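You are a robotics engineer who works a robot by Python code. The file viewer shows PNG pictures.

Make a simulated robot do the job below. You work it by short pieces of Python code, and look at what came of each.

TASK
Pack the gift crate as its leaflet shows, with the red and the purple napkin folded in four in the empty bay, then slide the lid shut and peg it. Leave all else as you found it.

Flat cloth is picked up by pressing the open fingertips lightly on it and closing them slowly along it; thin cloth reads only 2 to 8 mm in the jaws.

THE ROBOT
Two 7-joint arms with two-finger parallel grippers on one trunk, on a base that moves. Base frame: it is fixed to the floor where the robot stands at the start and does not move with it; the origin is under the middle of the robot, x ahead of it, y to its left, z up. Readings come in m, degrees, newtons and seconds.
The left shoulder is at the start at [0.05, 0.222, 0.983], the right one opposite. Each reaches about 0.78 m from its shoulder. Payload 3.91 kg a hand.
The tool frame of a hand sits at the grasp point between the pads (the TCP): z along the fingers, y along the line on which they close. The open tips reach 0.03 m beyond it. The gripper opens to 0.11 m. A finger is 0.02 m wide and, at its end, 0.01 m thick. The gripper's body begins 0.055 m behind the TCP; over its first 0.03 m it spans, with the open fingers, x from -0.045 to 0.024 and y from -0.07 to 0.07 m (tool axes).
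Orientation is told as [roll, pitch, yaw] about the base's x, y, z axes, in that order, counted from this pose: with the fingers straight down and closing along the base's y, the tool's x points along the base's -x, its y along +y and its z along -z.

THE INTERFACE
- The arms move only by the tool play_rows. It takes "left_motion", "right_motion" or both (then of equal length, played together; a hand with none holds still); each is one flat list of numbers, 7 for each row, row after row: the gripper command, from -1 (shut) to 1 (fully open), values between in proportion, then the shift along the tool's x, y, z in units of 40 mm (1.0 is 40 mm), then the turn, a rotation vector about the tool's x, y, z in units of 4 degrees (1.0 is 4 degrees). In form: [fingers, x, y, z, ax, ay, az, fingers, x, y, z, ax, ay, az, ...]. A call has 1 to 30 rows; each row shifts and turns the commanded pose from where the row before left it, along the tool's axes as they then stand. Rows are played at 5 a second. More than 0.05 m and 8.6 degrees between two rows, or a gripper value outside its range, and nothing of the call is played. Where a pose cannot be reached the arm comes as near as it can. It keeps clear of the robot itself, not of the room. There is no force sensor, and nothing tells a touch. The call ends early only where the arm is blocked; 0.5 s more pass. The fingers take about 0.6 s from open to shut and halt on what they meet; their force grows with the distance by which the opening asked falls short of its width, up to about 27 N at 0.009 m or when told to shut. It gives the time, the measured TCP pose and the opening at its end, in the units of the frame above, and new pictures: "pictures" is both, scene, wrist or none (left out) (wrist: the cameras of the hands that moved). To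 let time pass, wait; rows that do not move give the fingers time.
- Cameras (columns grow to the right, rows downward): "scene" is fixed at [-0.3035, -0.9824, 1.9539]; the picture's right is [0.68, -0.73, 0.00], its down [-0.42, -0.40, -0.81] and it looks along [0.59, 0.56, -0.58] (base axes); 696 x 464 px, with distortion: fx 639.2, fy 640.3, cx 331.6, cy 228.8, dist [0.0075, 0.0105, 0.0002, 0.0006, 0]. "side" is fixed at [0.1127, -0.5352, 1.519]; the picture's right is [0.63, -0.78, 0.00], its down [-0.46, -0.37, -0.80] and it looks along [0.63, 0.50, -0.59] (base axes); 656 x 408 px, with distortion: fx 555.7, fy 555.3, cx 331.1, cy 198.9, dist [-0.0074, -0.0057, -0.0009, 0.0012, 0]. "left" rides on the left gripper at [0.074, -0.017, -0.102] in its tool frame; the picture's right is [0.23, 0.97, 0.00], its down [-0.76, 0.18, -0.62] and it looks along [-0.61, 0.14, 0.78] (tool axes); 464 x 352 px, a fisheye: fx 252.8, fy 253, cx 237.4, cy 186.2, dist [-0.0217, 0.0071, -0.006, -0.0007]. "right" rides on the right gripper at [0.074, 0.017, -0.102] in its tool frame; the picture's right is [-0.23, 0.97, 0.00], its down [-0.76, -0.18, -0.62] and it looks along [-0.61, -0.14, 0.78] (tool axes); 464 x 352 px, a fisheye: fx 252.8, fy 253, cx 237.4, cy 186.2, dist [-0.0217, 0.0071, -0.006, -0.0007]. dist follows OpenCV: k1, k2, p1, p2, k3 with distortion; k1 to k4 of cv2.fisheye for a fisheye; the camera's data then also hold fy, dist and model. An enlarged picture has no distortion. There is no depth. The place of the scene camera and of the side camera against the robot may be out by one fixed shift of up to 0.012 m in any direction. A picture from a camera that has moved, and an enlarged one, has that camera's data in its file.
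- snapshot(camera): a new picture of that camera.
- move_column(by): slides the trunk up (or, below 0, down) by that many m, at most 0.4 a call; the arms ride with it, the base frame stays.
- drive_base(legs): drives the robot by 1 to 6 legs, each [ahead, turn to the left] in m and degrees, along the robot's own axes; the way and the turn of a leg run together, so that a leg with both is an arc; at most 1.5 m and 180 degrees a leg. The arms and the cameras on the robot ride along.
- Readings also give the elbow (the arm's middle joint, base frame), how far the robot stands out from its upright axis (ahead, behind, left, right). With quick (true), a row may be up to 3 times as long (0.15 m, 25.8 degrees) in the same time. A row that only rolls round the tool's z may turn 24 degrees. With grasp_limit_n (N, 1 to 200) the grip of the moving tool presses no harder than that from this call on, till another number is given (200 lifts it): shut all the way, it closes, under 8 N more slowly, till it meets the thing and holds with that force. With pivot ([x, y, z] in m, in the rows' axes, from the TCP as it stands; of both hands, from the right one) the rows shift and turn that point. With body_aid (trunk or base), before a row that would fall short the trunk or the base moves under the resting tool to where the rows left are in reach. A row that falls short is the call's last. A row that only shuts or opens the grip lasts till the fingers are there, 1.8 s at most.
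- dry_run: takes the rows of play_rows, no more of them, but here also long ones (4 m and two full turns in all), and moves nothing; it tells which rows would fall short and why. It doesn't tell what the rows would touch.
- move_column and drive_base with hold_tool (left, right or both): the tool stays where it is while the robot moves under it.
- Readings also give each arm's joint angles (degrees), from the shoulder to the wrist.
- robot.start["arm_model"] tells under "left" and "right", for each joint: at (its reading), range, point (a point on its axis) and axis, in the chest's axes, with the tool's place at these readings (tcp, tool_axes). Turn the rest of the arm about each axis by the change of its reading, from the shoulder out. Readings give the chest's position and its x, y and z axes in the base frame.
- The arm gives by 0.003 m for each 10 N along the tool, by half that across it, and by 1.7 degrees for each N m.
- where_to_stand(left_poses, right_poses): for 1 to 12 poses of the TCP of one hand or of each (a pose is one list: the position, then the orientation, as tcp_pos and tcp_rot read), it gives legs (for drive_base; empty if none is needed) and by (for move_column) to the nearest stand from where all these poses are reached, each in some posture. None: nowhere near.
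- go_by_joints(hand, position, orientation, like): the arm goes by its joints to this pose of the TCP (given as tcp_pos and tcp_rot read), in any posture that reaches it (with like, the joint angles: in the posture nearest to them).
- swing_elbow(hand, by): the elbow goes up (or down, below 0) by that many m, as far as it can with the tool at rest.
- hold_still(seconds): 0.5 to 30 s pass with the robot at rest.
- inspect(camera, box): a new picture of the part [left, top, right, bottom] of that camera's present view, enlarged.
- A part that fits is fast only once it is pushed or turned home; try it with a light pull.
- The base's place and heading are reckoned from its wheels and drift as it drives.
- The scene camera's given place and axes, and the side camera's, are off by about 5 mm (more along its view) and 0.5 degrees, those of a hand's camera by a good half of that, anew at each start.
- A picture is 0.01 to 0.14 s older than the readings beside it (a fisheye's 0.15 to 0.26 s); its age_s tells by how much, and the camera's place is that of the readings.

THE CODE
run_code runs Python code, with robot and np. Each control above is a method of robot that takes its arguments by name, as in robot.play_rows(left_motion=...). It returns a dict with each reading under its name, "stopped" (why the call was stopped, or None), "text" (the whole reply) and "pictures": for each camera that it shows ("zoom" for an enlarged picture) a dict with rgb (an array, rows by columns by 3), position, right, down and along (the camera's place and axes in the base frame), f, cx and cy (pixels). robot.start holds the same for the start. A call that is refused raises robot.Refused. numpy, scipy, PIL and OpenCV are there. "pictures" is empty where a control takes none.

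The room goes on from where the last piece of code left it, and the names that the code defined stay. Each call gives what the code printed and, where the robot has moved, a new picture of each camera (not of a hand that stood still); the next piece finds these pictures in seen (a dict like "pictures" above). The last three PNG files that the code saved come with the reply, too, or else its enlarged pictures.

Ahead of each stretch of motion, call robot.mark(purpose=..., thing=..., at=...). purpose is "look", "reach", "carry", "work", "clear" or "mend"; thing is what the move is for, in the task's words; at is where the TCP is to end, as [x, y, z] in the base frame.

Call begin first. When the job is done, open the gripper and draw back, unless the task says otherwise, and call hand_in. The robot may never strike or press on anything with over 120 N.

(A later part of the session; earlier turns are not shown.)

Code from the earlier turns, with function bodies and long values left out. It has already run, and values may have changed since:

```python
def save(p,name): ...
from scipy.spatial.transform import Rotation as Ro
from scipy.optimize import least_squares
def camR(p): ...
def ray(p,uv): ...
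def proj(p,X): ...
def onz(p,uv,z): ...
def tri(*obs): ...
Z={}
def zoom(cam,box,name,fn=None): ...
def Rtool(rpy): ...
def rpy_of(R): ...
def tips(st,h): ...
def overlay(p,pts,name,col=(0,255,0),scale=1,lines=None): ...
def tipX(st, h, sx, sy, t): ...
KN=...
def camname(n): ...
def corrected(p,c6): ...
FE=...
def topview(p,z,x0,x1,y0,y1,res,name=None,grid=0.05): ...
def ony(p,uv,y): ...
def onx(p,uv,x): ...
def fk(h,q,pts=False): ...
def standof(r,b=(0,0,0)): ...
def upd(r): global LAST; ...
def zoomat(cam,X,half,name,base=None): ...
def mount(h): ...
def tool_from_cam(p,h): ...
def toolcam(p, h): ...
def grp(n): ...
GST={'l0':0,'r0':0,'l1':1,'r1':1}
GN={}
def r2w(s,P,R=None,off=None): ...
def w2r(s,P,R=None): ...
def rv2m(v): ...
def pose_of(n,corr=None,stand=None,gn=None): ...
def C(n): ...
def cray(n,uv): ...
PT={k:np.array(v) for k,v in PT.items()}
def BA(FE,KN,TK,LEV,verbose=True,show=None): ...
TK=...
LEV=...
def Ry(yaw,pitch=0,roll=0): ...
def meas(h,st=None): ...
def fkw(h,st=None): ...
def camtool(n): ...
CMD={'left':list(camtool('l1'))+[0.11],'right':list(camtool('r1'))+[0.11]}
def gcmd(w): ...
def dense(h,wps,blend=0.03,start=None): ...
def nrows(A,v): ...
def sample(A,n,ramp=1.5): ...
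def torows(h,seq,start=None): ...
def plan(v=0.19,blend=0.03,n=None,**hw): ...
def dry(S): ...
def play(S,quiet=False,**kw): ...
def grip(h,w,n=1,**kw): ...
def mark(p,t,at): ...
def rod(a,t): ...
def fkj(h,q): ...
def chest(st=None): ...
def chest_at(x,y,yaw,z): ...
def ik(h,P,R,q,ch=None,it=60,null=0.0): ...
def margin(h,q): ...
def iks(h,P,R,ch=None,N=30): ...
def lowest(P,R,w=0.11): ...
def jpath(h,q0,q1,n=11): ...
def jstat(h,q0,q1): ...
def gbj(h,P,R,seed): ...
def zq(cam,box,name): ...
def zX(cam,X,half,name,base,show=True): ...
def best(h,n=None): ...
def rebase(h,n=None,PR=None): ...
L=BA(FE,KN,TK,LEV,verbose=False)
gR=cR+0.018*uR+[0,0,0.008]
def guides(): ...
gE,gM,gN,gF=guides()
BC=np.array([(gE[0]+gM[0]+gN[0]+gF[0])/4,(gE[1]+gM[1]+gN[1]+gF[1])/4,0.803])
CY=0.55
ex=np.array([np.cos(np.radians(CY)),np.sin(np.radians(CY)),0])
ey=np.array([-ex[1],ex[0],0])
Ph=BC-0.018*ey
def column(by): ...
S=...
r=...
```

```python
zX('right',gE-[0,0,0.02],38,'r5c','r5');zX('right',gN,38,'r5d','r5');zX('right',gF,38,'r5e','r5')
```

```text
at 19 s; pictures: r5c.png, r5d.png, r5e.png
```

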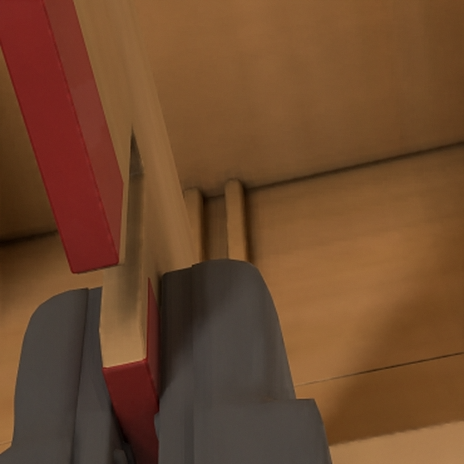

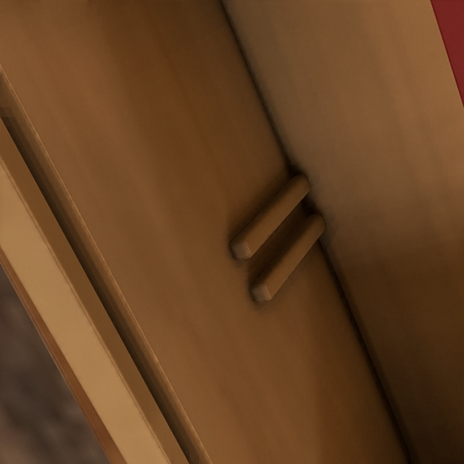

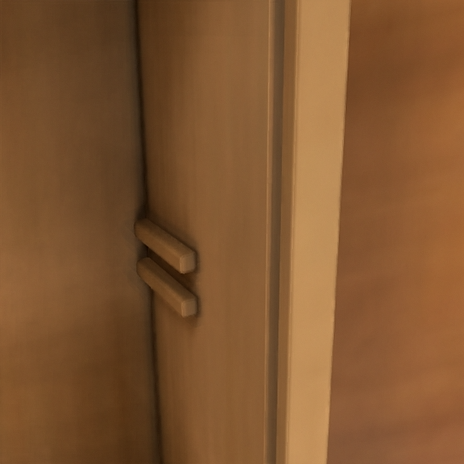

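```python
FE['ribN+']=[('r5d',(241,249)),('r1d',(361,57))]; FE['ribN-']=[('r5d',(261,293)),('r1d',(338,55))]
FE['ribF+']+=[('r5e',(187,262))]; FE['ribF-']+=[('r5e',(189,307))]
FE['ribM+']=[('r5b',(245,41)),('sd_bay',(161.5,193.5))]
FE['footE+']=[('r5c',(233,181)),('r1d',(321,278))]
FE['floorNR']=[('r5a',(203,458)),('r1d',(240,59))]
FE['floorFM']=[('r5a',(453,27)),('sd_bay',(223,183))]
LEV['rib']=['ribF-','ribF+','ribN+','ribN-','ribM+']; LEV['floor']=['footE+','floorNR','floorFL','floorFM']
L=BA(FE,KN,TK,LEV,show=LEV['rib']+LEV['floor']+['hole'])
P,R=camtool('r5')
# everything in a level frame under the tool
def loc(X): return R.T@(np.array(X)-P)
tc=toolcam(Z['r5a'],'right')
print('lower corner',ony(tc,(213,33),0.002),ony(tc,(222,44),0.002), onz(tc,(222,44),0.080),onz(tc,(213,33),0.076))
tc=toolcam(Z['r5c'],'right')
for uv in ((73,273),(118,264),(104,368),(146,360),(0,52),(43,0)): print('top',onz(tc,uv,0.008))
print('bottom edge',onz(tc,(128,0),0.080),onz(tc,(193,250),0.080)); tc=toolcam(Z['r5b'],'right'); print(onz(tc,(202,0),0.080),onz(tc,(318,463),0.080), 'top edges',onz(tc,(71,0),.008),onz(tc,(121,0),.008))
c=C('r5b'); print('mid ribs',onz(c,(237,35),L['rib']),onz(c,(252,30),L['rib']),onz(c,(240,53),L['rib']),onz(c,(216,45),L['rib']))
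c=C('r5a'); print('midwall top edge',onz(c,(0,129),.897),onz(c,(385,0),.897), 'other',onz(c,(0,103),.897),onz(c,(305,0),.897))
c=C('r5c'); print('end rib feet',onz(c,(194,189),L['floor']),onz(c,(233,181),L['floor']),'floor edge',onz(c,(260,187),L['floor']),onz(c,(463,142),L['floor']))
print(P,rpy_of(R))
```

```text
purple [0.6191 0.0528 0.8978] [2.2, 0.3, 3.5, 0.2]
hole [ 0.7164 -0.3857  0.9073] [0.1, 0.3, 0.4, 0.0, 0.1]
ribF- [ 0.7976 -0.3027  0.856 ] [0.6, 0.9, 0.6]
ribF+ [ 0.7973 -0.2931  0.8558] [1.0, 0.6, 0.5]
floorFL [ 0.7978 -0.0447  0.8028] [0.2, 0.6, 0.3]
ribN+ [ 0.6334 -0.2947  0.856 ] [0.3, 0.8]
ribN- [ 0.6334 -0.3042  0.8559] [0.1, 0.2]
ribM+ [ 0.7188 -0.2203  0.856 ] [0.2, 0.4]
footE+ [ 0.721  -0.3752  0.8028] [0.3, 0.7]
floorNR [ 0.6343 -0.3776  0.8027] [0.8, 0.9]
floorFM [ 0.7981 -0.2197  0.8028] [1.2, 1.4]
{'scene': array([-0.0062, -0.0008, -0.0029,  0.0071,  0.0128, -0.008 ]), 'side': array([-0.0048,  0.001 , -0.0032,  0.0031, -0.0021, -0.0027]), 'left': array([ 0.0014,  0.002 , -0.002 ,  0.0018, -0.0008, -0.0034]), 'right': array([ 0.0013, -0.0009, -0.0019, -0.0025, -0.0008, -0.0073])}
stand {0: array([0., 0., 0.]), 1: array([0.0022, 0.0003, 0.0035])}
levels {'tab': 0.7955, 'jar': 0.8977, 'div': 0.8725, 'lid': 0.8116, 'rib': 0.856, 'floor': 0.8028}
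gn {'l0': array([0.4, 0.4, 0.4]), 'l1': array([-0.3, -0.3, -0.1]), 'r0': array([0.1, 0. , 0.1]), 'r1': array([-0.1, -0.3, -0.2]), 'r3': array([-0.2,  0.2,  0. ]), 'r5': array([0.7, 0.5, 0.5])}
lower corner [0.0977 0.002  0.0597] [0.0973 0.002  0.0731] [0.0982 0.0013 0.08  ] [0.0999 0.0003 0.076 ]
top [ 0.0227 -0.0023  0.008 ]
top [0.0226 0.0016 0.008 ]
top [ 0.0131 -0.0022  0.008 ]
top [0.013  0.0016 0.008 ]
top [ 0.042  -0.0026  0.008 ]
top [0.045  0.0018 0.008 ]
bottom edge [0.0227 0.0008 0.08  ] [-0.0122  0.001   0.08  ]
[0.0969 0.0016 0.08  ] [0.0355 0.0015 0.08  ] top edges [ 0.0911 -0.0023  0.008 ] [0.0901 0.0018 0.008 ]
mid ribs [ 0.7175 -0.2191  0.856 ] [ 0.7205 -0.219   0.856 ] [ 0.7173 -0.2217  0.856 ] [ 0.7131 -0.2196  0.856 ]
midwall top edge [ 0.6452 -0.2189  0.897 ] [ 0.762  -0.2174  0.897 ] other [ 0.6486 -0.2136  0.897 ] [ 0.7409 -0.2127  0.897 ]
end rib feet [ 0.712  -0.375   0.8028] [ 0.721  -0.3751  0.8028] floor edge [ 0.7267 -0.3778  0.8028] [ 0.7726 -0.3774  0.8028]
[ 0.7192 -0.3169  1.0058] [ -0.1379  -0.3533 -89.2476]
at 19 s; pictures: none, as the robot has not moved
```

```python
BC=np.array([0.71575,-0.298,0.8028])
rebase('right',PR=camtool('r5'))
Rd=Ry(CY-90); off=np.array([0.0180,-0.0003,0.080])
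def tcp_for(X,R,off): return np.array(X)-R@off
Pa=tcp_for([BC[0],BC[1],0.912],Rd,off); Pb=tcp_for([BC[0],BC[1],0.863],Rd,off); print(Pa,Pb)
S=plan(right=[(Pa,Rd,0),(Pb,Rd,0)],v=0.06,blend=0.005)
r=dry(S)
if 'every row' in r['text']:
    r=play(S,pictures='wrist'); Z['r6']=r['pictures']['right'];GST['r6']=1
    P,R=camtool('r6'); print(P,rpy_of(R))
    zoom('right',[150,0,250,100],'r6a'); zX('right',gN,38,'r6b','r6'); zX('right',gF,38,'r6c','r6')
```

```text
rebase right [ 3.1 -0.7  0.8] [-0.35  0.13  0.2 ]
[ 0.7162 -0.316   0.992 ] [ 0.7162 -0.316   0.943 ]
rows 7 | every row is in reach
right at [ 0.7166 -0.3148  0.9425] [ -0.1   0.5 -89.2] err mm [ 0.4  1.2 -0.5] deg [0.5 0.1 0.3] w 0.0033 q [123.0, 101.6, -124.3, 114.8, -96.0, 90.8, -59.4] elbow [0.4568, -0.4477, 1.1286] chest z 1.1631 t 20.9
[ 0.7168 -0.3144  0.9424] [ -0.0834   0.5732 -89.3694]
at 21 s; pictures: scene, right, side, r6a.png, r6b.png, r6c.png
```

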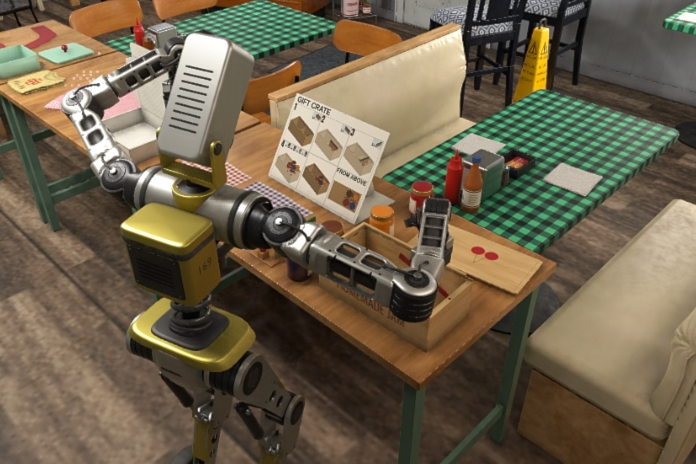

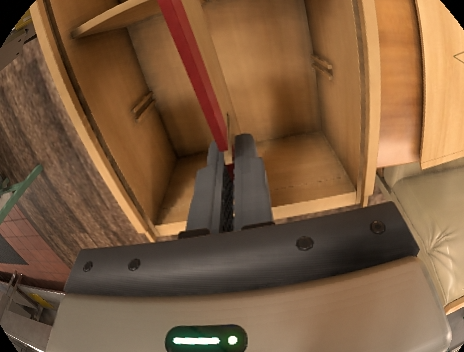

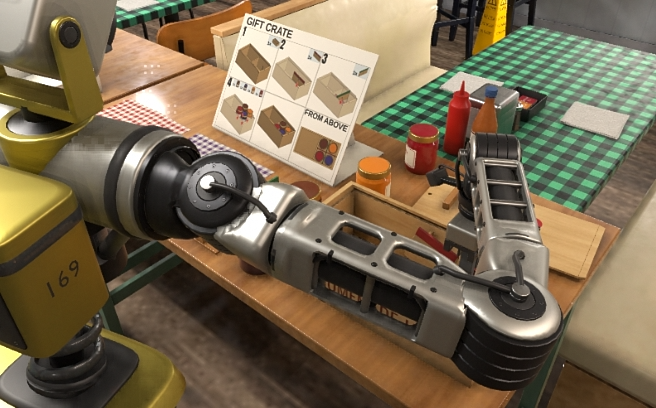

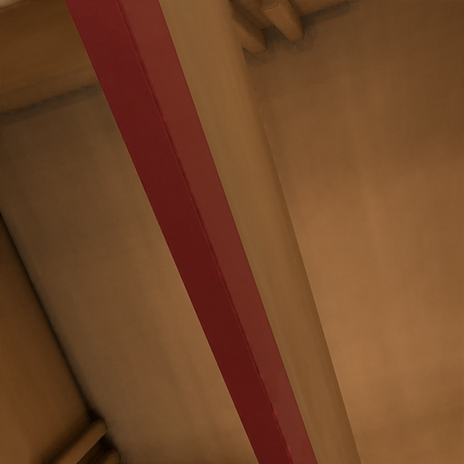

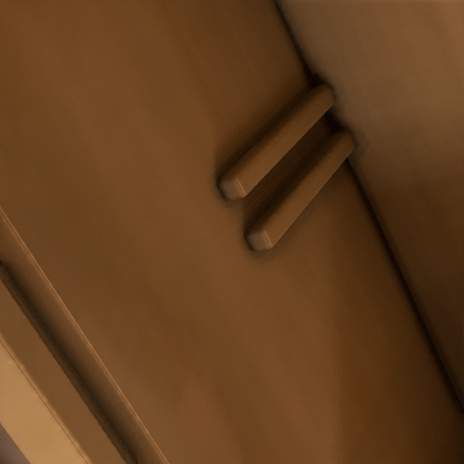

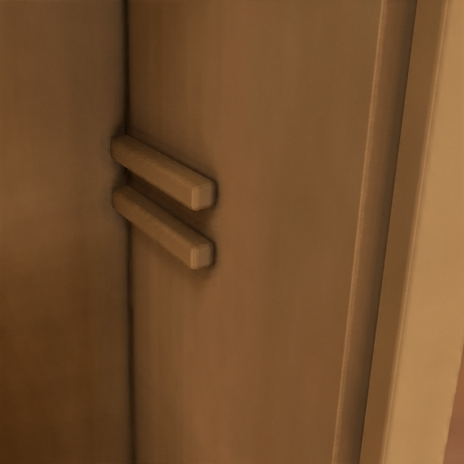

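```python
zoom('right',[60,0,330,200],'r6d'); zoom('right',[185,95,270,180],'r6e'); zoom('side',[385,190,505,280],'sd_d6')
```

```text
at 21 s; pictures: r6d.png, r6e.png, sd_d6.png
```

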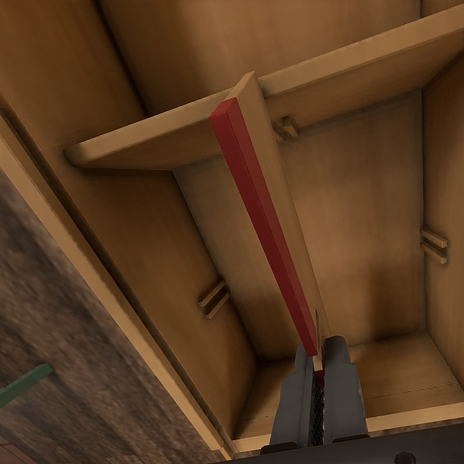

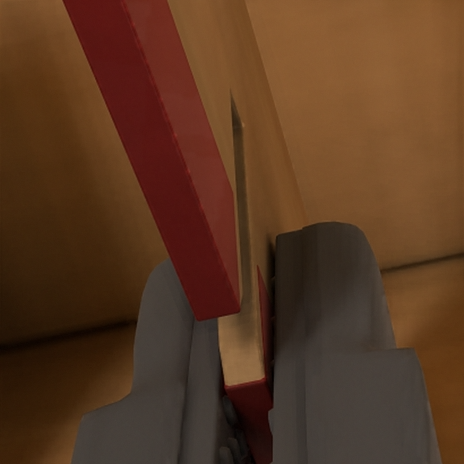

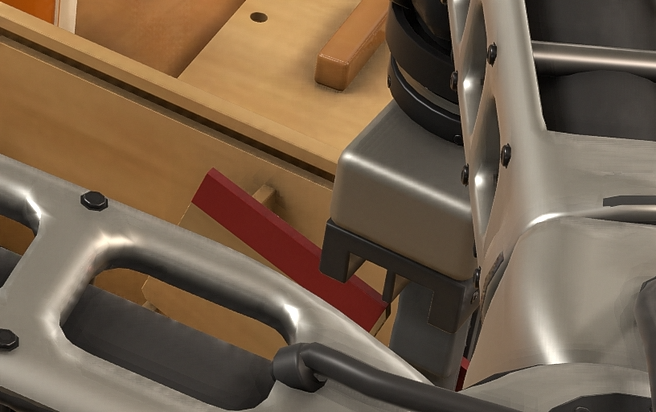

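```python
FE['ribN+']+=[('r6b',(232,189))]; FE['ribN-']+=[('r6b',(260,240))]; FE['ribF+']+=[('r6c',(203,196))]; FE['ribF-']+=[('r6c',(202,256))]
for k,n,uv in (('ribN+','r6b',(232,189)),('ribN-','r6b',(260,240)),('ribF+','r6c',(203,196)),('ribF-','r6c',(202,256))): print(k,onz(C(n),uv,L['rib'])-PT[k])
def divpt(x,u,v,y):
    a=x[2]; U=np.array([np.cos(a),0,-np.sin(a)]);V=np.array([np.sin(a),0,np.cos(a)])
    return np.array([x[0],y+x[3]+u*x[4],x[1]])+u*U+v*V
def fitdiv(obs,n,x0=(0.018,0.008,0.3,0,0),wobs=()):
    P,R=camtool(n)
    def res(x):
        o=[]
        for nm,uv,(u,v,y) in obs: o+=list((proj(toolcam(Z[nm],'right'),divpt(x,u,v,y))[0]-uv)/np.hypot(1.5,Z[nm]['f']*0.002))
        for nm,uv,(u,v,y) in wobs: o+=list((proj(C(nm),P+R@divpt(x,u,v,y))[0]-uv)/4)
        return o+[x[3]/0.001,x[4]/0.005]
    s=least_squares(res,x0,x_scale=.01); print(s.x,np.degrees(s.x[2]),np.round(s.fun,1)); return s.x
HL=0.0787
obs=[('r6e',(196,320),(0.0048,0,-0.002)),('r6e',(239,313),(0.0048,0,0.002)),('r6e',(224,388),(-0.0048,0,-0.002)),('r6e',(265,381),(-0.0048,0,0.002)),('r6d',(209,117),(HL,0,-0.002)),('r6d',(225,111),(HL,0,0.002))]
x1=fitdiv(obs,'r6')
x2=fitdiv(obs,'r6',wobs=[('sd_d6',(212,169),(HL,0,-0.002)),('sd_d6',(386,306),(0.0048,0,-0.002))])
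P,R=camtool('r6')
for x in (x1,x2): print([P+R@divpt(x,u,v,0) for u,v in((HL,0),(HL,.072),(-HL,.072),(-HL,0))], proj(toolcam(Z['r6d'],'right'),[divpt(x,HL,0.06,0.002),divpt(x,HL-.003,0.072,0.002)]))
zoom('right',[120,0,260,60],'r6f')
```

```text
ribN+ [ 0.0015  0.0075 -0.0001]
ribN- [0.0018 0.0078 0.    ]
ribF+ [0.0008 0.007  0.0001]
ribF- [ 0.0006  0.0072 -0.    ]
[ 0.0146 -0.0007  0.277  -0.0003 -0.0012] 15.870234187431292 [ 0.   0.4  0.  -0.3  0.   0.1 -0.2 -0.3 -0.5  0.1  0.7 -0.1 -0.3 -0.2]
[ 0.0148 -0.0011  0.3025 -0.0002  0.0031] 17.333360026572098 [ 0.3  0.7  0.3  0.   0.1 -0.1 -0.1 -0.5 -1.   0.1  0.5 -0.2 -0.4  0.8  0.3  0.5 -0.2  0.6]
[array([ 0.7155, -0.2243,  0.9655]), array([ 0.7151, -0.204 ,  0.8965]), array([ 0.7169, -0.3549,  0.8519]), array([ 0.7172, -0.3753,  0.921 ])] [[252.5721  73.9995]
 [259.128   82.0288]]
[array([ 0.7159, -0.2247,  0.9678]), array([ 0.7156, -0.2026,  0.8993]), array([ 0.7167, -0.3524,  0.8509]), array([ 0.717 , -0.3745,  0.9194])] [[250.7991  66.1901]
 [257.3301  73.9049]]
at 21 s; pictures: r6f.png
```

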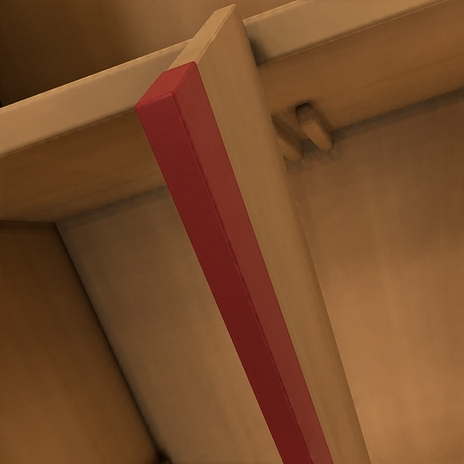

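```python
for k in('ribN+','ribN-','ribF+','ribF-'): FE[k]=[o for o in FE[k] if not o[0].startswith('r6')]
CR0=dict(c=BC.copy(),yaw=CY)
def crate_frame(cr): 
    a=np.radians(cr['yaw']); return np.array([[np.cos(a),-np.sin(a),0],[np.sin(a),np.cos(a),0],[0,0,1]])
CM={k:crate_frame(CR0).T@(PT[k]-CR0['c']) for k in('ribN+','ribN-','ribF+','ribF-','ribM+','footE+','floorNR','floorFM','floorFL','hole','crFLt','midF')}
print(CM)
def cw(X,cr=None):
    cr=cr or CR; return cr['c']+crate_frame(cr)@np.array(X,float)
def fitcrate(obs,c0=None):
    c0=c0 or CR
    def mk(x): return dict(c=np.array([x[0],x[1],0.8028]),yaw=x[2])
    def res(x):
        o=[]
        for k,n,uv in obs:
            X=cw(CM[k] if isinstance(k,str) else k,mk(x)); o+=list((onz(C(n),uv,X[2])-X)[:2]*1000)
        return o
    s=least_squares(res,[c0['c'][0],c0['c'][1],c0['yaw']],x_scale=[.001,.001,1]); print('crate',s.x,np.round(s.fun,1)); return mk(s.x)
CR=dict(CR0)
CR=fitcrate([('ribN+','r6b',(232,189)),('ribN-','r6b',(260,240)),('ribF+','r6c',(203,196)),('ribF-','r6c',(202,256)),('ribM+','r6f',(305,113))])
xd=(x1+x2)/2; xd[4]=0
def Rdiv(x): return Ro.from_rotvec([0,x[2],0]).as_matrix()
def divpose(x,X,yaw):  # TCP pose for the divider's bottom middle at X, level
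    R=Ry(yaw)@Rdiv(x).T; return np.array(X)-R@divpt(x,0,0.072,0),R
rebase('right',PR=camtool('r6'))
Ph,Rh=divpose(xd,[CR['c'][0],CR['c'][1],0.911],CR['yaw']-90); print(Ph,rpy_of(Rh))
S=plan(right=[(CMD['right'][0]+[0,0,0.008],None,0),(Ph,Rh,0)],v=0.07,blend=0.006)
r=dry(S)
if 'every row' in r['text']:
    mark('mend','red divider',Ph)
    r=play(S,pictures='wrist'); Z['r7']=r['pictures']['right'];GST['r7']=1
    P,R=camtool('r7'); print(P,rpy_of(R))
    zoom('right',[150,0,250,50],'r7a'); zX('right',cw(CM['ribN+']),38,'r7b','r7'); zX('right',cw(CM['ribF+']),38,'r7c','r7')
```

```text
{'ribN+': array([-0.0823,  0.0041,  0.0532]), 'ribN-': array([-0.0824, -0.0054,  0.0531]), 'ribF+': array([0.0816, 0.0041, 0.053 ]), 'ribF-': array([ 0.0818, -0.0055,  0.0532]), 'ribM+': array([0.0038, 0.0777, 0.0532]), 'footE+': array([ 0.0045, -0.0772, -0.    ]), 'floorNR': array([-0.0822, -0.0789, -0.0001]), 'floorFM': array([0.0831, 0.0776, 0.    ]), 'floorFL': array([ 0.0845,  0.2525, -0.    ]), 'hole': array([-0.0002, -0.0877,  0.1045]), 'crFLt': array([0.0956, 0.2665, 0.1143]), 'midF': array([0.0838, 0.0826, 0.0941])}
crate [ 0.717  -0.2907  0.3072] [ 0.3 -0.1  0.6  0.1 -0.5 -0.  -0.6  0.2  0.3 -0.2]
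rebase right [ 0.6  1.6 -0.6] [0.57 0.09 0.08]
[ 0.7173 -0.305   0.9863] [ -0.     -16.6018 -89.6928]
rows 9 | every row is in reach
right at [ 0.7178 -0.3073  0.9869] [  0.  -17.1 -89.6] err mm [ 0.5 -2.3  0.6] deg [-0.5 -0.   0.1] w 0.0032 q [121.7, 92.4, -119.8, 120.9, -102.6, 104.1, -47.2] elbow [0.4974, -0.4399, 1.1564] chest z 1.1633 t 23.1
[ 0.7164 -0.308   0.9878] [ -0.0002 -17.146  -89.6703]
at 23 s; pictures: scene, right, side, r7a.png, r7b.png, r7c.png
```

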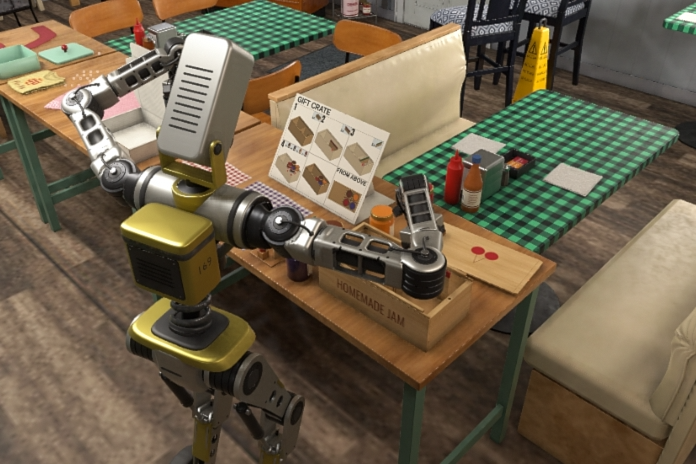

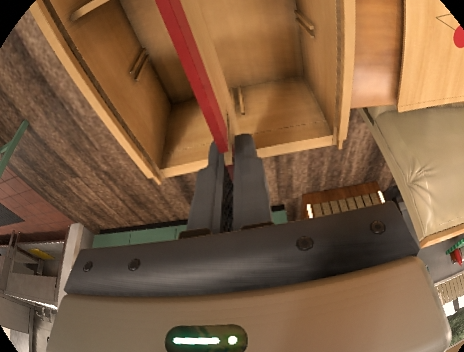

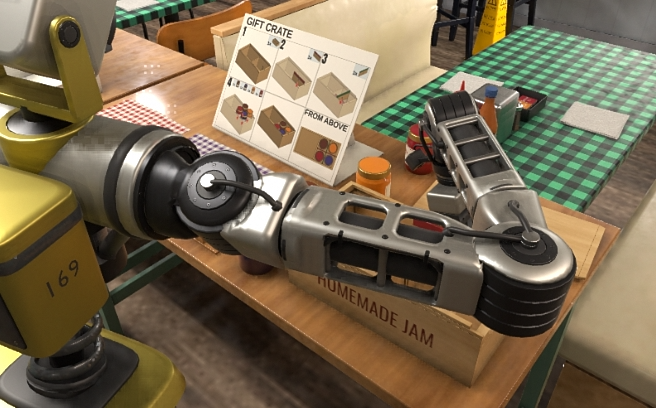

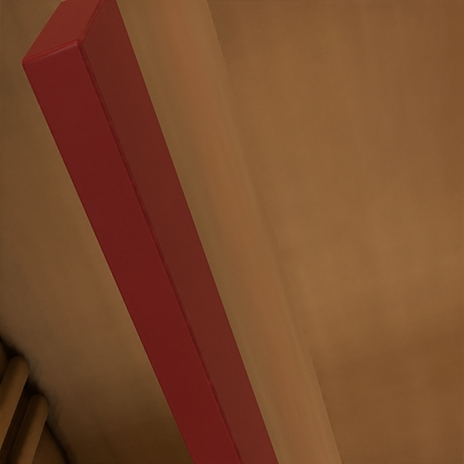

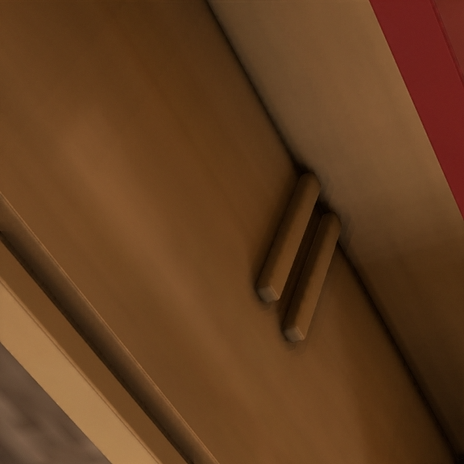

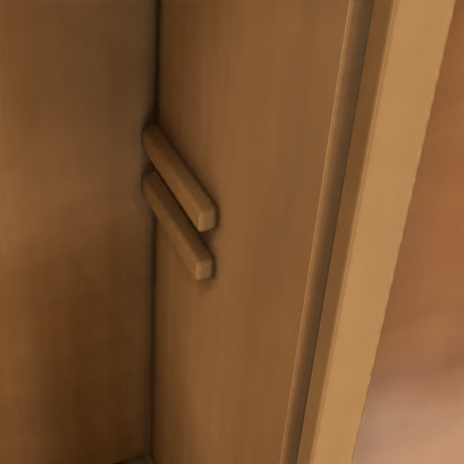

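```python
zoom('right',[120,0,260,60],'r7d'); zoom('right',[195,75,275,160],'r7e'); zoom('right',[80,0,300,60],'r7f')
```

```text
at 23 s; pictures: r7d.png, r7e.png, r7f.png
```

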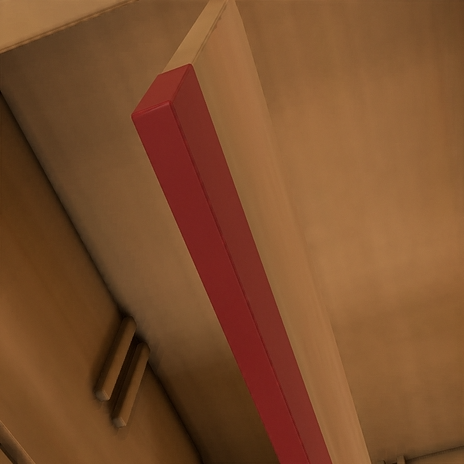

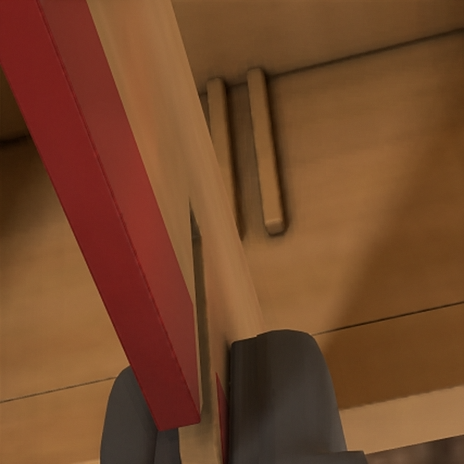

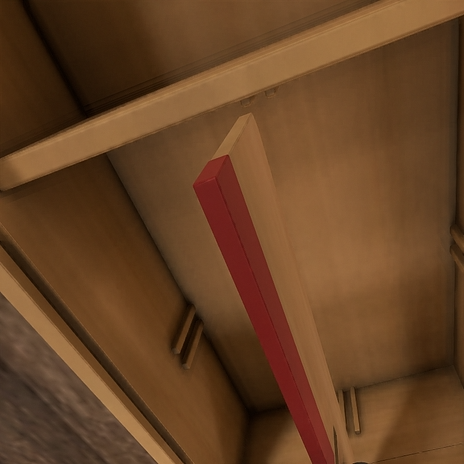

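```python
CM['ribE+']=np.array([0.0045,-0.0785,0.0532])
P,R=camtool('r7'); print('cam',C('r7f')['position'])
print('pred',[P+R@divpt(xd,u,v,0) for u,v in((HL,0),(HL,.072),(-HL,.072),(0.0048,0))])
zt=(P+R@divpt(xd,HL,0,0))[2]
c=C('r7d'); a,b=onz(c,(132,118),zt),onz(c,(172,103),zt); print('top end',a,b,np.linalg.norm(a-b))
a,b=onz(c,(157,75),zt-.012),onz(c,(191,64),zt-.012); print('band end',a,b,np.linalg.norm(a-b))
c=C('r7f'); a,b=onz(c,(193,184),zt),onz(c,(216,176),zt); print('top end',a,b,np.linalg.norm(a-b))
for dz in(.06,.066,.072):
    a,b=onz(c,(239,118),zt-dz),onz(c,(251,112),zt-dz); print('low end',a,b,np.linalg.norm(a-b))
print('wall in edge',onz(c,(10,190),.897),onz(c,(230,101),.897),onz(c,(463,14),.897),'out edge',onz(c,(5,157),.897),onz(c,(390,0),.897))
c=C('r7d'); print('wall in edge',onz(c,(0,53),.897),onz(c,(132,0),.897))
c=C('r7e'); a,b=onz(c,(157,432),zt),onz(c,(201,421),zt); print('slot',a,b,np.linalg.norm(a-b))
print('bottom edge',onz(c,(172,0),zt-.072),onz(c,(262,333),zt-.072),onz(C('r7d'),(372,463),zt-.072),onz(C('r7d'),(262,100),zt-.072))
print('end ribs',onz(c,(274,227),L['rib']),onz(c,(256,69),L['floor']),onz(c,(215,79),L['floor']),'endwall top edge',onz(c,(341,410),.9073),onz(c,(463,385),.9073))
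CR=fitcrate([('ribN+','r7b',(268,294)),('ribN-','r7b',(293,334)),('ribF+','r7c',(206,220)),('ribF-','r7c',(203,269)),('ribE+','r7e',(274,227)),('footE+','r7e',(256,69))])
```

```text
cam [ 0.7348 -0.2053  1.0639]
pred [array([ 0.7156, -0.215 ,  0.9836]), array([ 0.7156, -0.2157,  0.9116]), array([ 0.7165, -0.3731,  0.9131]), array([ 0.7161, -0.2889,  0.9843])]
top end [ 0.7131 -0.2158  0.9836] [ 0.7172 -0.2157  0.9836] 0.00412121121971994
band end [ 0.7142 -0.215   0.9716] [ 0.7179 -0.2151  0.9716] 0.0037845264893210276
top end [ 0.7132 -0.2155  0.9836] [ 0.7172 -0.2155  0.9836] 0.003954014731731066
low end [ 0.7148 -0.2149  0.9236] [ 0.7182 -0.2146  0.9236] 0.003349936654142819
low end [ 0.714  -0.2153  0.9176] [ 0.7175 -0.215   0.9176] 0.0034932112247423345
low end [ 0.7131 -0.2157  0.9116] [ 0.7168 -0.2154  0.9116] 0.003636485795341738
wall in edge [ 0.6325 -0.2144  0.897 ] [ 0.71   -0.2131  0.897 ] [ 0.777  -0.2131  0.897 ] out edge [ 0.638  -0.2081  0.897 ] [ 0.758  -0.2069  0.897 ]
wall in edge [ 0.6715 -0.2139  0.897 ] [ 0.698  -0.2135  0.897 ]
slot [ 0.7136 -0.2905  0.9836] [ 0.7179 -0.2902  0.9836] 0.0043732145343546745
bottom edge [ 0.7182 -0.2899  0.9116] [ 0.7176 -0.3488  0.9116] [ 0.7184 -0.302   0.9116] [ 0.7169 -0.2282  0.9116]
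end ribs [ 0.7197 -0.3731  0.856 ] [ 0.7206 -0.3711  0.8028] [ 0.7109 -0.3711  0.8028] endwall top edge [ 0.7272 -0.3756  0.9073] [ 0.7497 -0.3756  0.9073]
crate [ 0.715  -0.2939  0.3754] [-0.8  0.1 -0.8  0.2  0.8 -0.   0.6  0.3 -0.3 -0.7  0.5  0.1]
at 23 s; pictures: none, as the robot has not moved
```

```python
rebase('right',PR=camtool('r7'))
P0=CMD['right'][0].copy()
Pn=P0+[-0.0005,0.0004,-0.022]
mark('carry','red divider',P0+[0,0,-0.109])
S=plan(right=[(P0+[-0.0005,0.0004,-0.003],None,0),(Pn,None,0)],v=0.04,blend=0.002)
r=play(S,pictures='wrist'); Z['r8']=r['pictures']['right'];GST['r8']=1
P,R=camtool('r8'); print(P,rpy_of(R),P-Pn)
zoom('right',[120,0,260,60],'r8d'); zoom('right',[195,75,275,160],'r8e'); zoom('right',[80,0,300,60],'r8f')
```

```text
rebase right [-0.9 -3.   1.5] [-0.54 -0.    0.02]
right at [ 0.716  -0.3051  0.9654] [ -0.1 -17.2 -89.7] err mm [ 0.1  2.5 -0.4] deg [-0.1  0.1 -0.1] w 0.0032 q [118.7, 92.3, -121.6, 121.3, -104.6, 100.3, -45.7] elbow [0.4973, -0.4413, 1.1553] chest z 1.1633 t 24.4
[ 0.7153 -0.3051  0.9652] [ -0.0647 -17.2014 -89.6493] [-0.0006  0.0025 -0.0007]
at 24 s; pictures: scene, right, side, r8d.png, r8e.png, r8f.png
```

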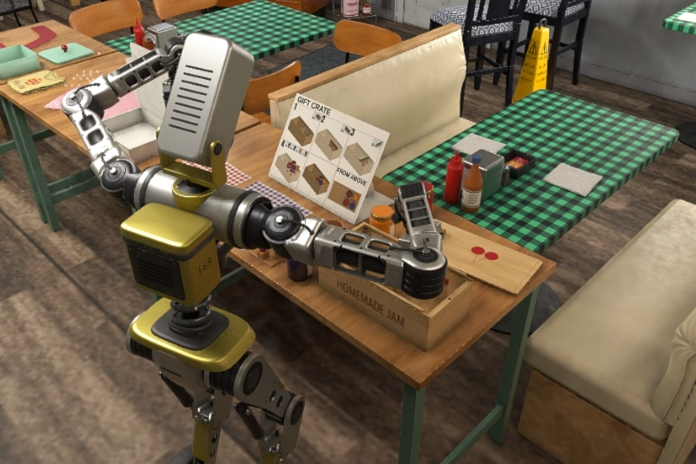

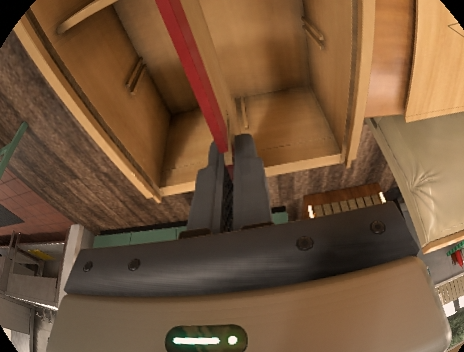

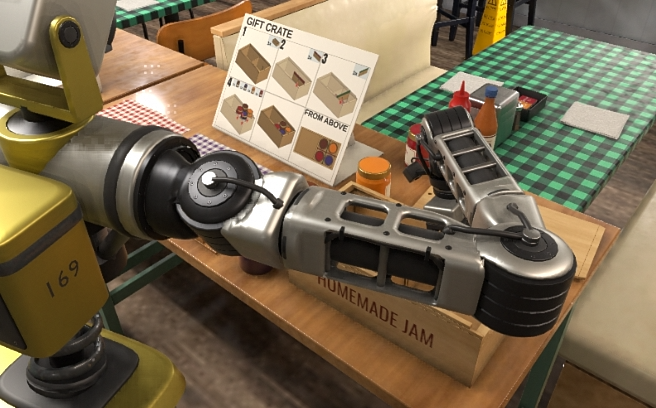

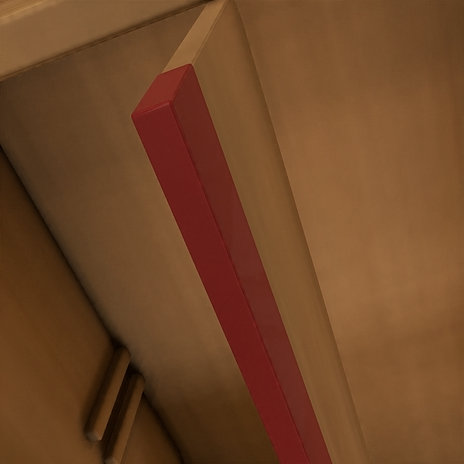

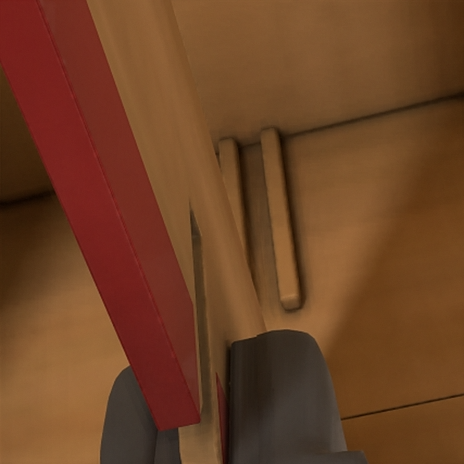

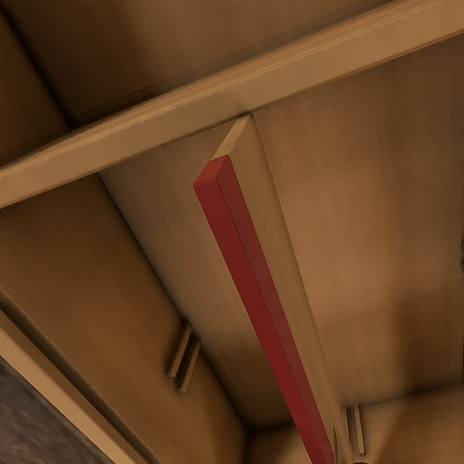

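```python
def pin(g,h=None,w=1.0):
    """set the picture group's pose to the tracked commanded position (orientation as read)"""
    h=h or camname(g); GN.pop(g,None); P,R=camtool(g); d=(CMD[h][0]-P)*w
    GN[g]=np.r_[w2r(GST[g],P+d)-w2r(GST[g],P),0,0,0]; print('pin',g,np.round(d*1000,1))
pin('r8')
zX('right',cw(CM['ribN+']),38,'r8b','r8'); zX('right',cw(CM['ribF+']),38,'r8c','r8')
P,R=camtool('r8'); zt=(P+R@divpt(xd,HL,0,0))[2]
c=C('r8d'); print('top end',onz(c,(132,118),zt),onz(c,(172,103),zt), 'wall',onz(c,(0,80),.897),onz(c,(205,0),.897))
c=C('r8e'); print('slot',onz(c,(157,432),zt),onz(c,(201,421),zt))
print('bottom edge',onz(c,(172,0),zt-.072),onz(c,(265,333),zt-.072),onz(C('r8d'),(368,463),zt-.072),onz(C('r8d'),(262,85),zt-.072))
print('end ribs',onz(c,(290,301),L['rib']),onz(c,(269,128),L['floor']),onz(c,(227,138),L['floor']))
```

```text
pin r8 [ 0.6 -2.5  0.7]
top end [ 0.7126 -0.2154  0.9616] [ 0.7167 -0.2153  0.9616] wall [ 0.6771 -0.215   0.897 ] [ 0.7131 -0.2145  0.897 ]
slot [ 0.713  -0.2902  0.9616] [ 0.7174 -0.2899  0.9616]
bottom edge [ 0.7176 -0.2896  0.8896] [ 0.7175 -0.3487  0.8896] [ 0.7167 -0.3015  0.8896] [ 0.7171 -0.2261  0.8896]
end ribs [ 0.7202 -0.3735  0.856 ] [ 0.7209 -0.3715  0.8028] [ 0.7114 -0.3715  0.8028]
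at 24 s; pictures: r8b.png, r8c.png
```

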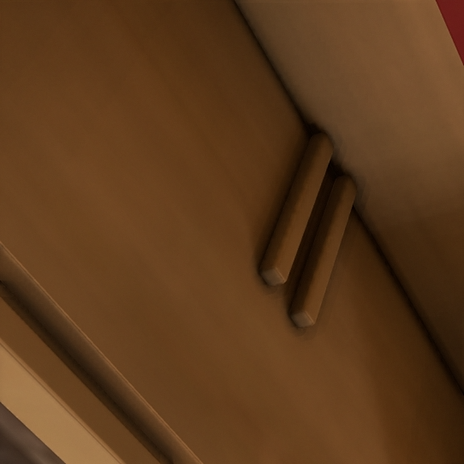

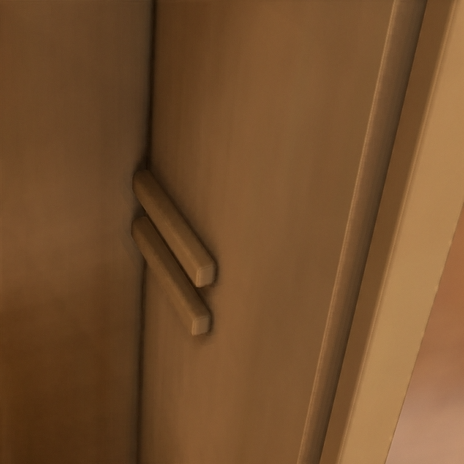

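```python
CR=fitcrate([('ribN+','r8b',(273,276)),('ribN-','r8b',(302,319)),('ribF+','r8c',(205,276)),('ribF-','r8c',(201,326)),('ribE+','r8e',(290,301)),('footE+','r8e',(269,128))])
P0=CMD['right'][0].copy()
Pn=P0+[0.0002,-0.0004,-0.043]
S=plan(right=[(P0+[0.0002,-0.0004,-0.005],None,0),(Pn,None,0)],v=0.045,blend=0.002)
r=play(S,pictures='wrist'); Z['r9']=r['pictures']['right'];GST['r9']=1; pin('r9')
zoom('right',[195,75,275,160],'r9e'); zoom('right',[80,0,300,60],'r9f')
```

```text
crate [ 0.7155 -0.2948  0.354 ] [-0.8 -0.  -0.9 -0.1  0.8 -0.2  0.7 -0.1 -0.3 -0.2  0.5  0.5]
right at [ 0.715  -0.3078  0.9213] [ -0.1 -17.1 -89.4] err mm [-1.1  0.2 -1.5] deg [0.  0.1 0.2] w 0.0032 q [112.9, 91.3, -125.1, 120.2, -108.5, 92.0, -43.7] elbow [0.4999, -0.4393, 1.1586] chest z 1.1633 t 26.1
pin r9 [ 1.4 -1.2  0.9]
at 26 s; pictures: scene, right, side, r9e.png, r9f.png
```

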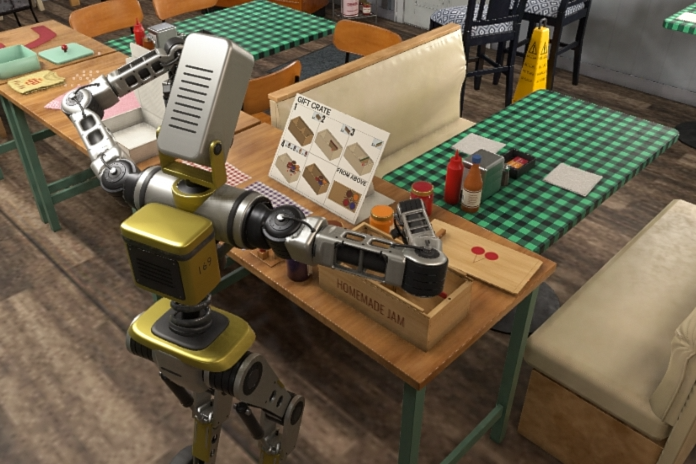

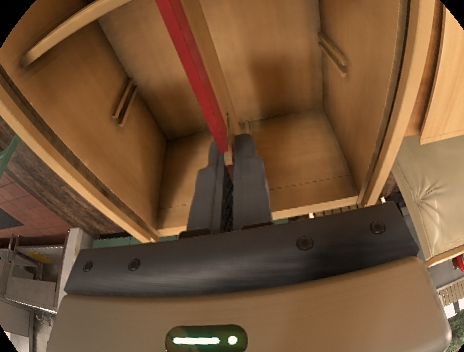

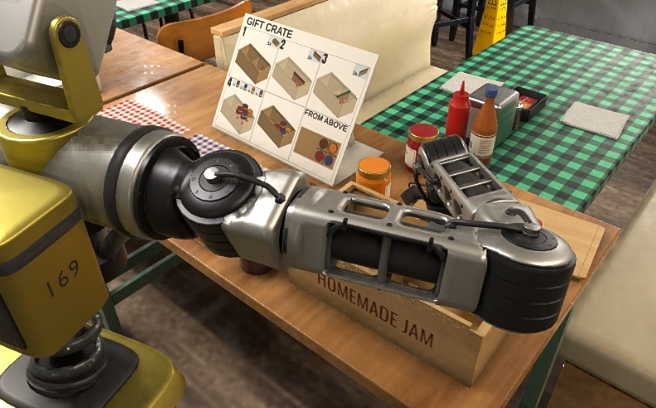

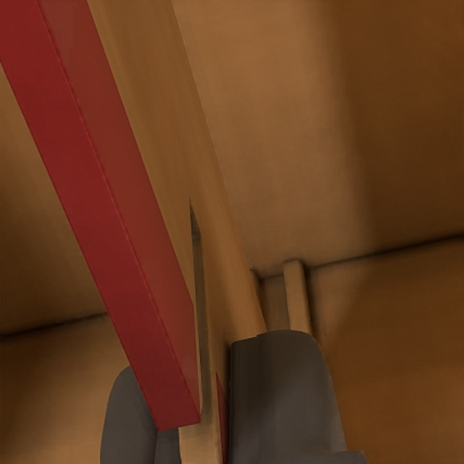

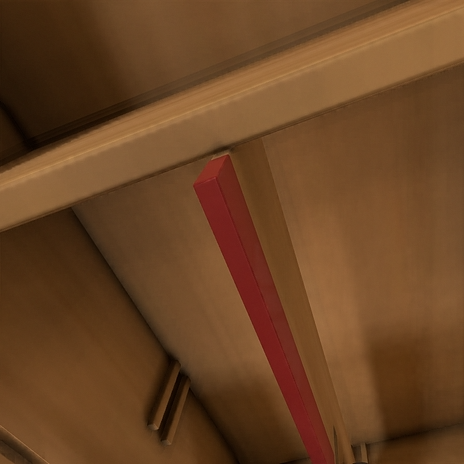

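```python
P0=CMD['right'][0].copy()
S=plan(right=[(P0+[0,0,-0.0455],None,0)],v=0.06)
r=play(S,pictures='wrist'); Z['r10']=r['pictures']['right'];GST['r10']=1; pin('r10')
zoom('right',[195,75,275,160],'r10e'); zoom('right',[80,0,300,60],'r10f')
```

```text
right at [ 0.7154 -0.3061  0.8772] [ -0.1 -17.1 -89.6] err mm [-0.7  1.9 -0.1] deg [0.  0.1 0. ] w 0.0032 q [106.7, 88.0, -128.6, 117.3, -111.5, 83.1, -40.6] elbow [0.5166, -0.4365, 1.1583] chest z 1.1635 t 27.6
pin r10 [ 0.4 -2.  -0.5]
at 28 s; pictures: scene, right, side, r10e.png, r10f.png
```

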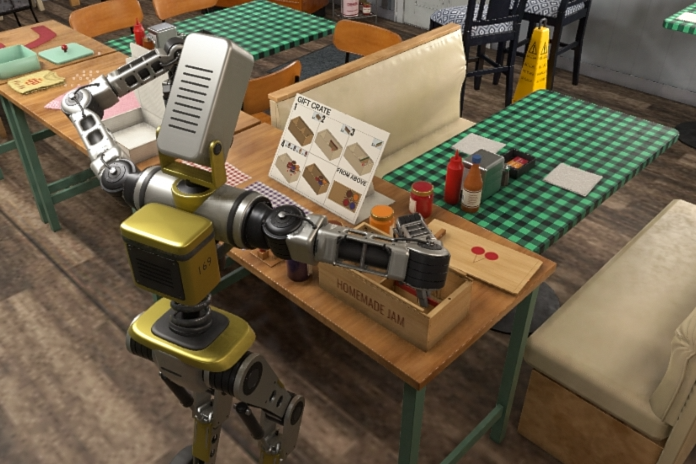

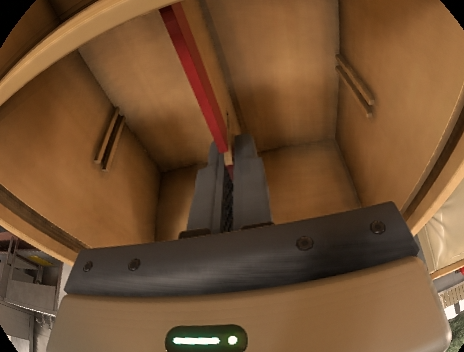

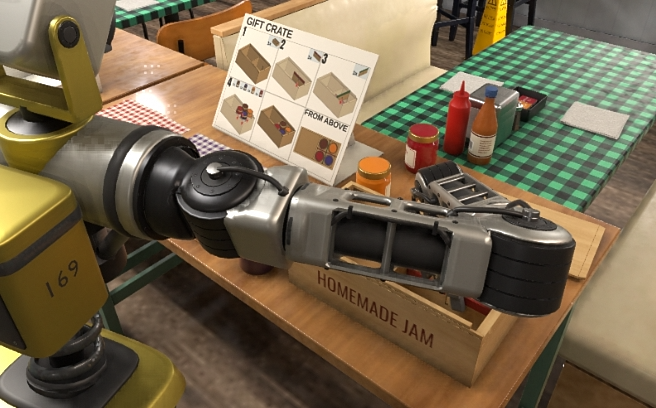

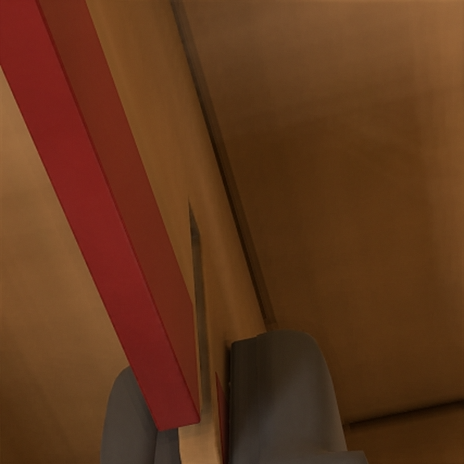

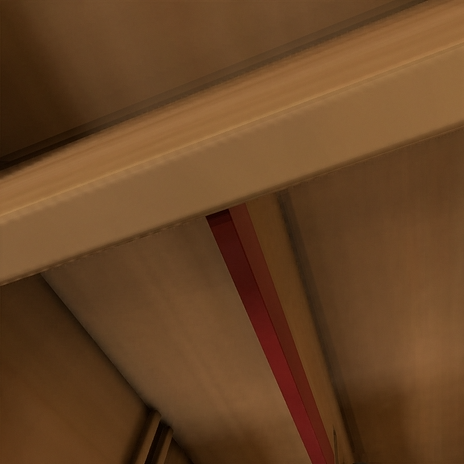

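```python
uG=(PT['gFT']-PT['gNT']);uG[2]=0; print('green len',np.linalg.norm(uG));uG/=np.linalg.norm(uG); yawG=np.degrees(np.arctan2(uG[1],uG[0])); cG=PT['gMT'].copy()
gG=cG-0.018*uG+[0,0,0.008]; print(yawG,gG)
P0,R0,_=CMD['right']; P0=P0.copy()
S1={'right':[(P0+[0,0,-0.0015],R0,0),(P0+[0,0,-0.0015],R0,0),(P0+[0,0,-0.001],R0,0.024)]}
st=S1['right'][-1]
def plan_from(h,st,wps,v=0.19,blend=0.03):
    A=dense(h,wps,blend,start=st); return sample(A,nrows(A,v))
S2={'right':plan_from('right',st,[(P0+[0,0.003,0.095],None,0.03),([0.70,-0.15,0.99],Ry(-50),0.04),(gG+[0,-0.03,0.10],Ry(yawG),0.04),(gG+[0,0,0.06],None,0.04)],blend=0.03)}
r=dry({'right':S1['right']+S2['right']})
if 'every row' in r['text']:
    mark('work','red divider',P0); play({'right':S1['right'][:2]},quiet=True)
    mark('clear','red divider',P0+[0,0,0.095]); play({'right':S1['right'][2:]},quiet=True)
    mark('reach','green divider',gG)
    r=play(S2,pictures='wrist'); Z['r11']=r['pictures']['right'];GST['r11']=1; pin('r11')
    zX('right',PT['gNT'],38,'r11a','r11');zX('right',PT['gFT'],38,'r11b','r11');zX('right',PT['gMT'],38,'r11c','r11')
```

```text
green len 0.1646776493192654
-2.5363515136226207 [0.6816 0.1482 0.8808]
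rows 22 | every row is in reach
right at [0.6834 0.1492 0.9421] [ 0.2  0.1 -2.7] err mm [1.8 0.9 1.3] deg [ 0.2  0.1 -0.2] w 0.0404 q [97.4, 14.7, -104.4, 98.0, -84.5, 76.5, -79.5] elbow [0.6999, -0.1321, 1.1996] chest z 1.165 t 33.2
pin r11 [-2.2 -2.4 -1.9]
at 33 s; pictures: scene, right, side, r11a.png, r11b.png, r11c.png
```

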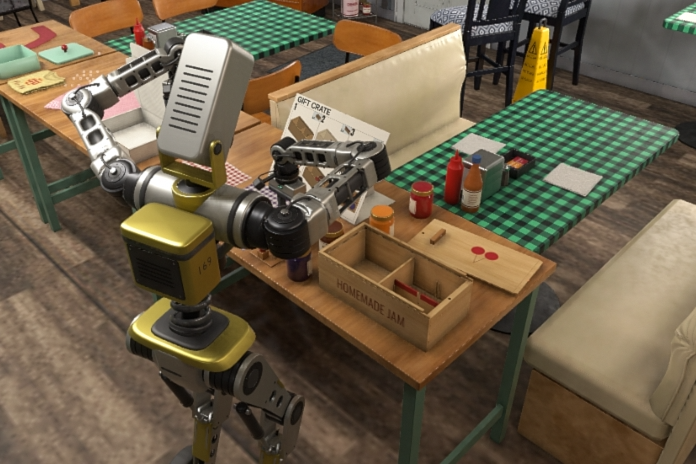

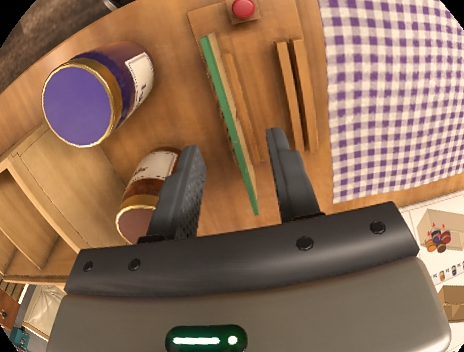

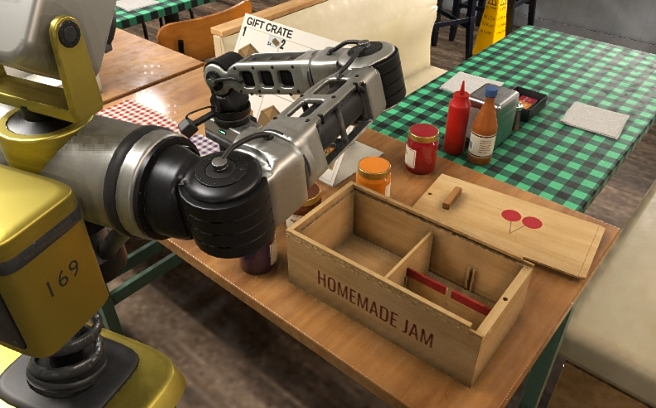

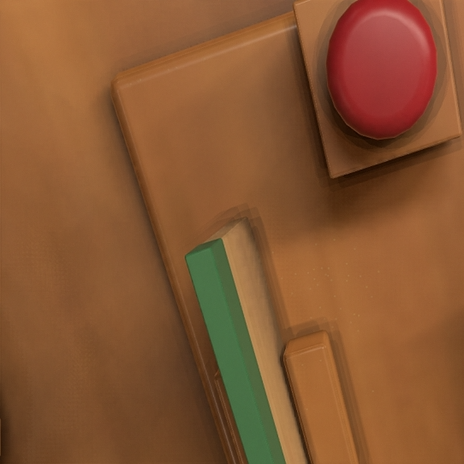

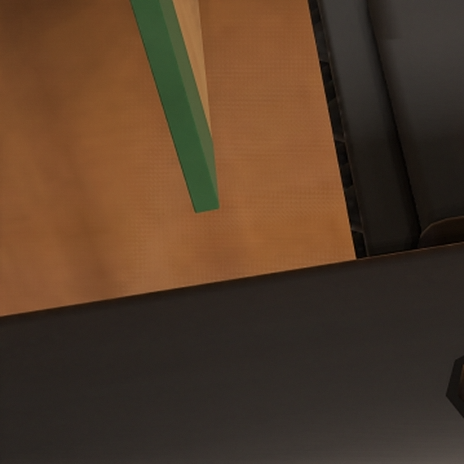

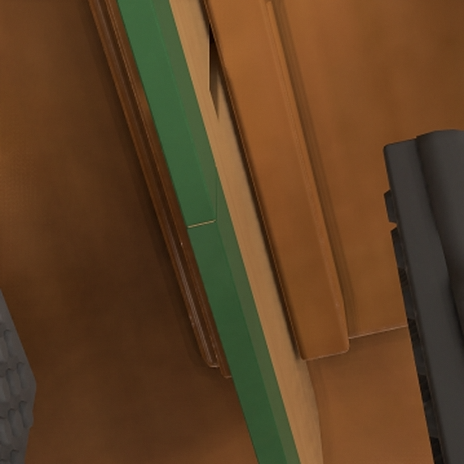

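```python
CMD['right'][0]=CMD['right'][0]+[0,0.002,0]; CR['c']=CR['c']+[0,0.002,0]; pin('r11')
for z in (0.8715,0.8725,0.8735):
    a=onz(C('r11a'),(202,248),z);m=onz(C('r11c'),(201,224),z);b=onz(C('r11b'),(207,210),z); print(z,a,m,b,np.linalg.norm(a-m),np.linalg.norm(b-m),np.degrees(np.arctan2(*(b-a)[[1,0]])))
print('peg',onz(C('r11a'),(381,66),0.84))
```

```text
pin r11 [-2.2 -0.4 -1.9]
0.8715 [0.613  0.1489 0.8715] [0.6961 0.1463 0.8715] [0.778  0.1444 0.8715] 0.08308929282607871 0.0819740339389869 -1.5915653376164045
0.8725 [0.613  0.1491 0.8725] [0.6956 0.1464 0.8725] [0.777  0.1445 0.8725] 0.08260727907828613 0.0814984899792699 -1.591565337616403
0.8735 [0.613  0.1492 0.8735] [0.695  0.1466 0.8735] [0.776  0.1447 0.8735] 0.08212526533049352 0.08102294601955289 -1.5915653376164014
peg [0.5996 0.1806 0.84  ]
at 33 s; pictures: none, as the robot has not moved
```

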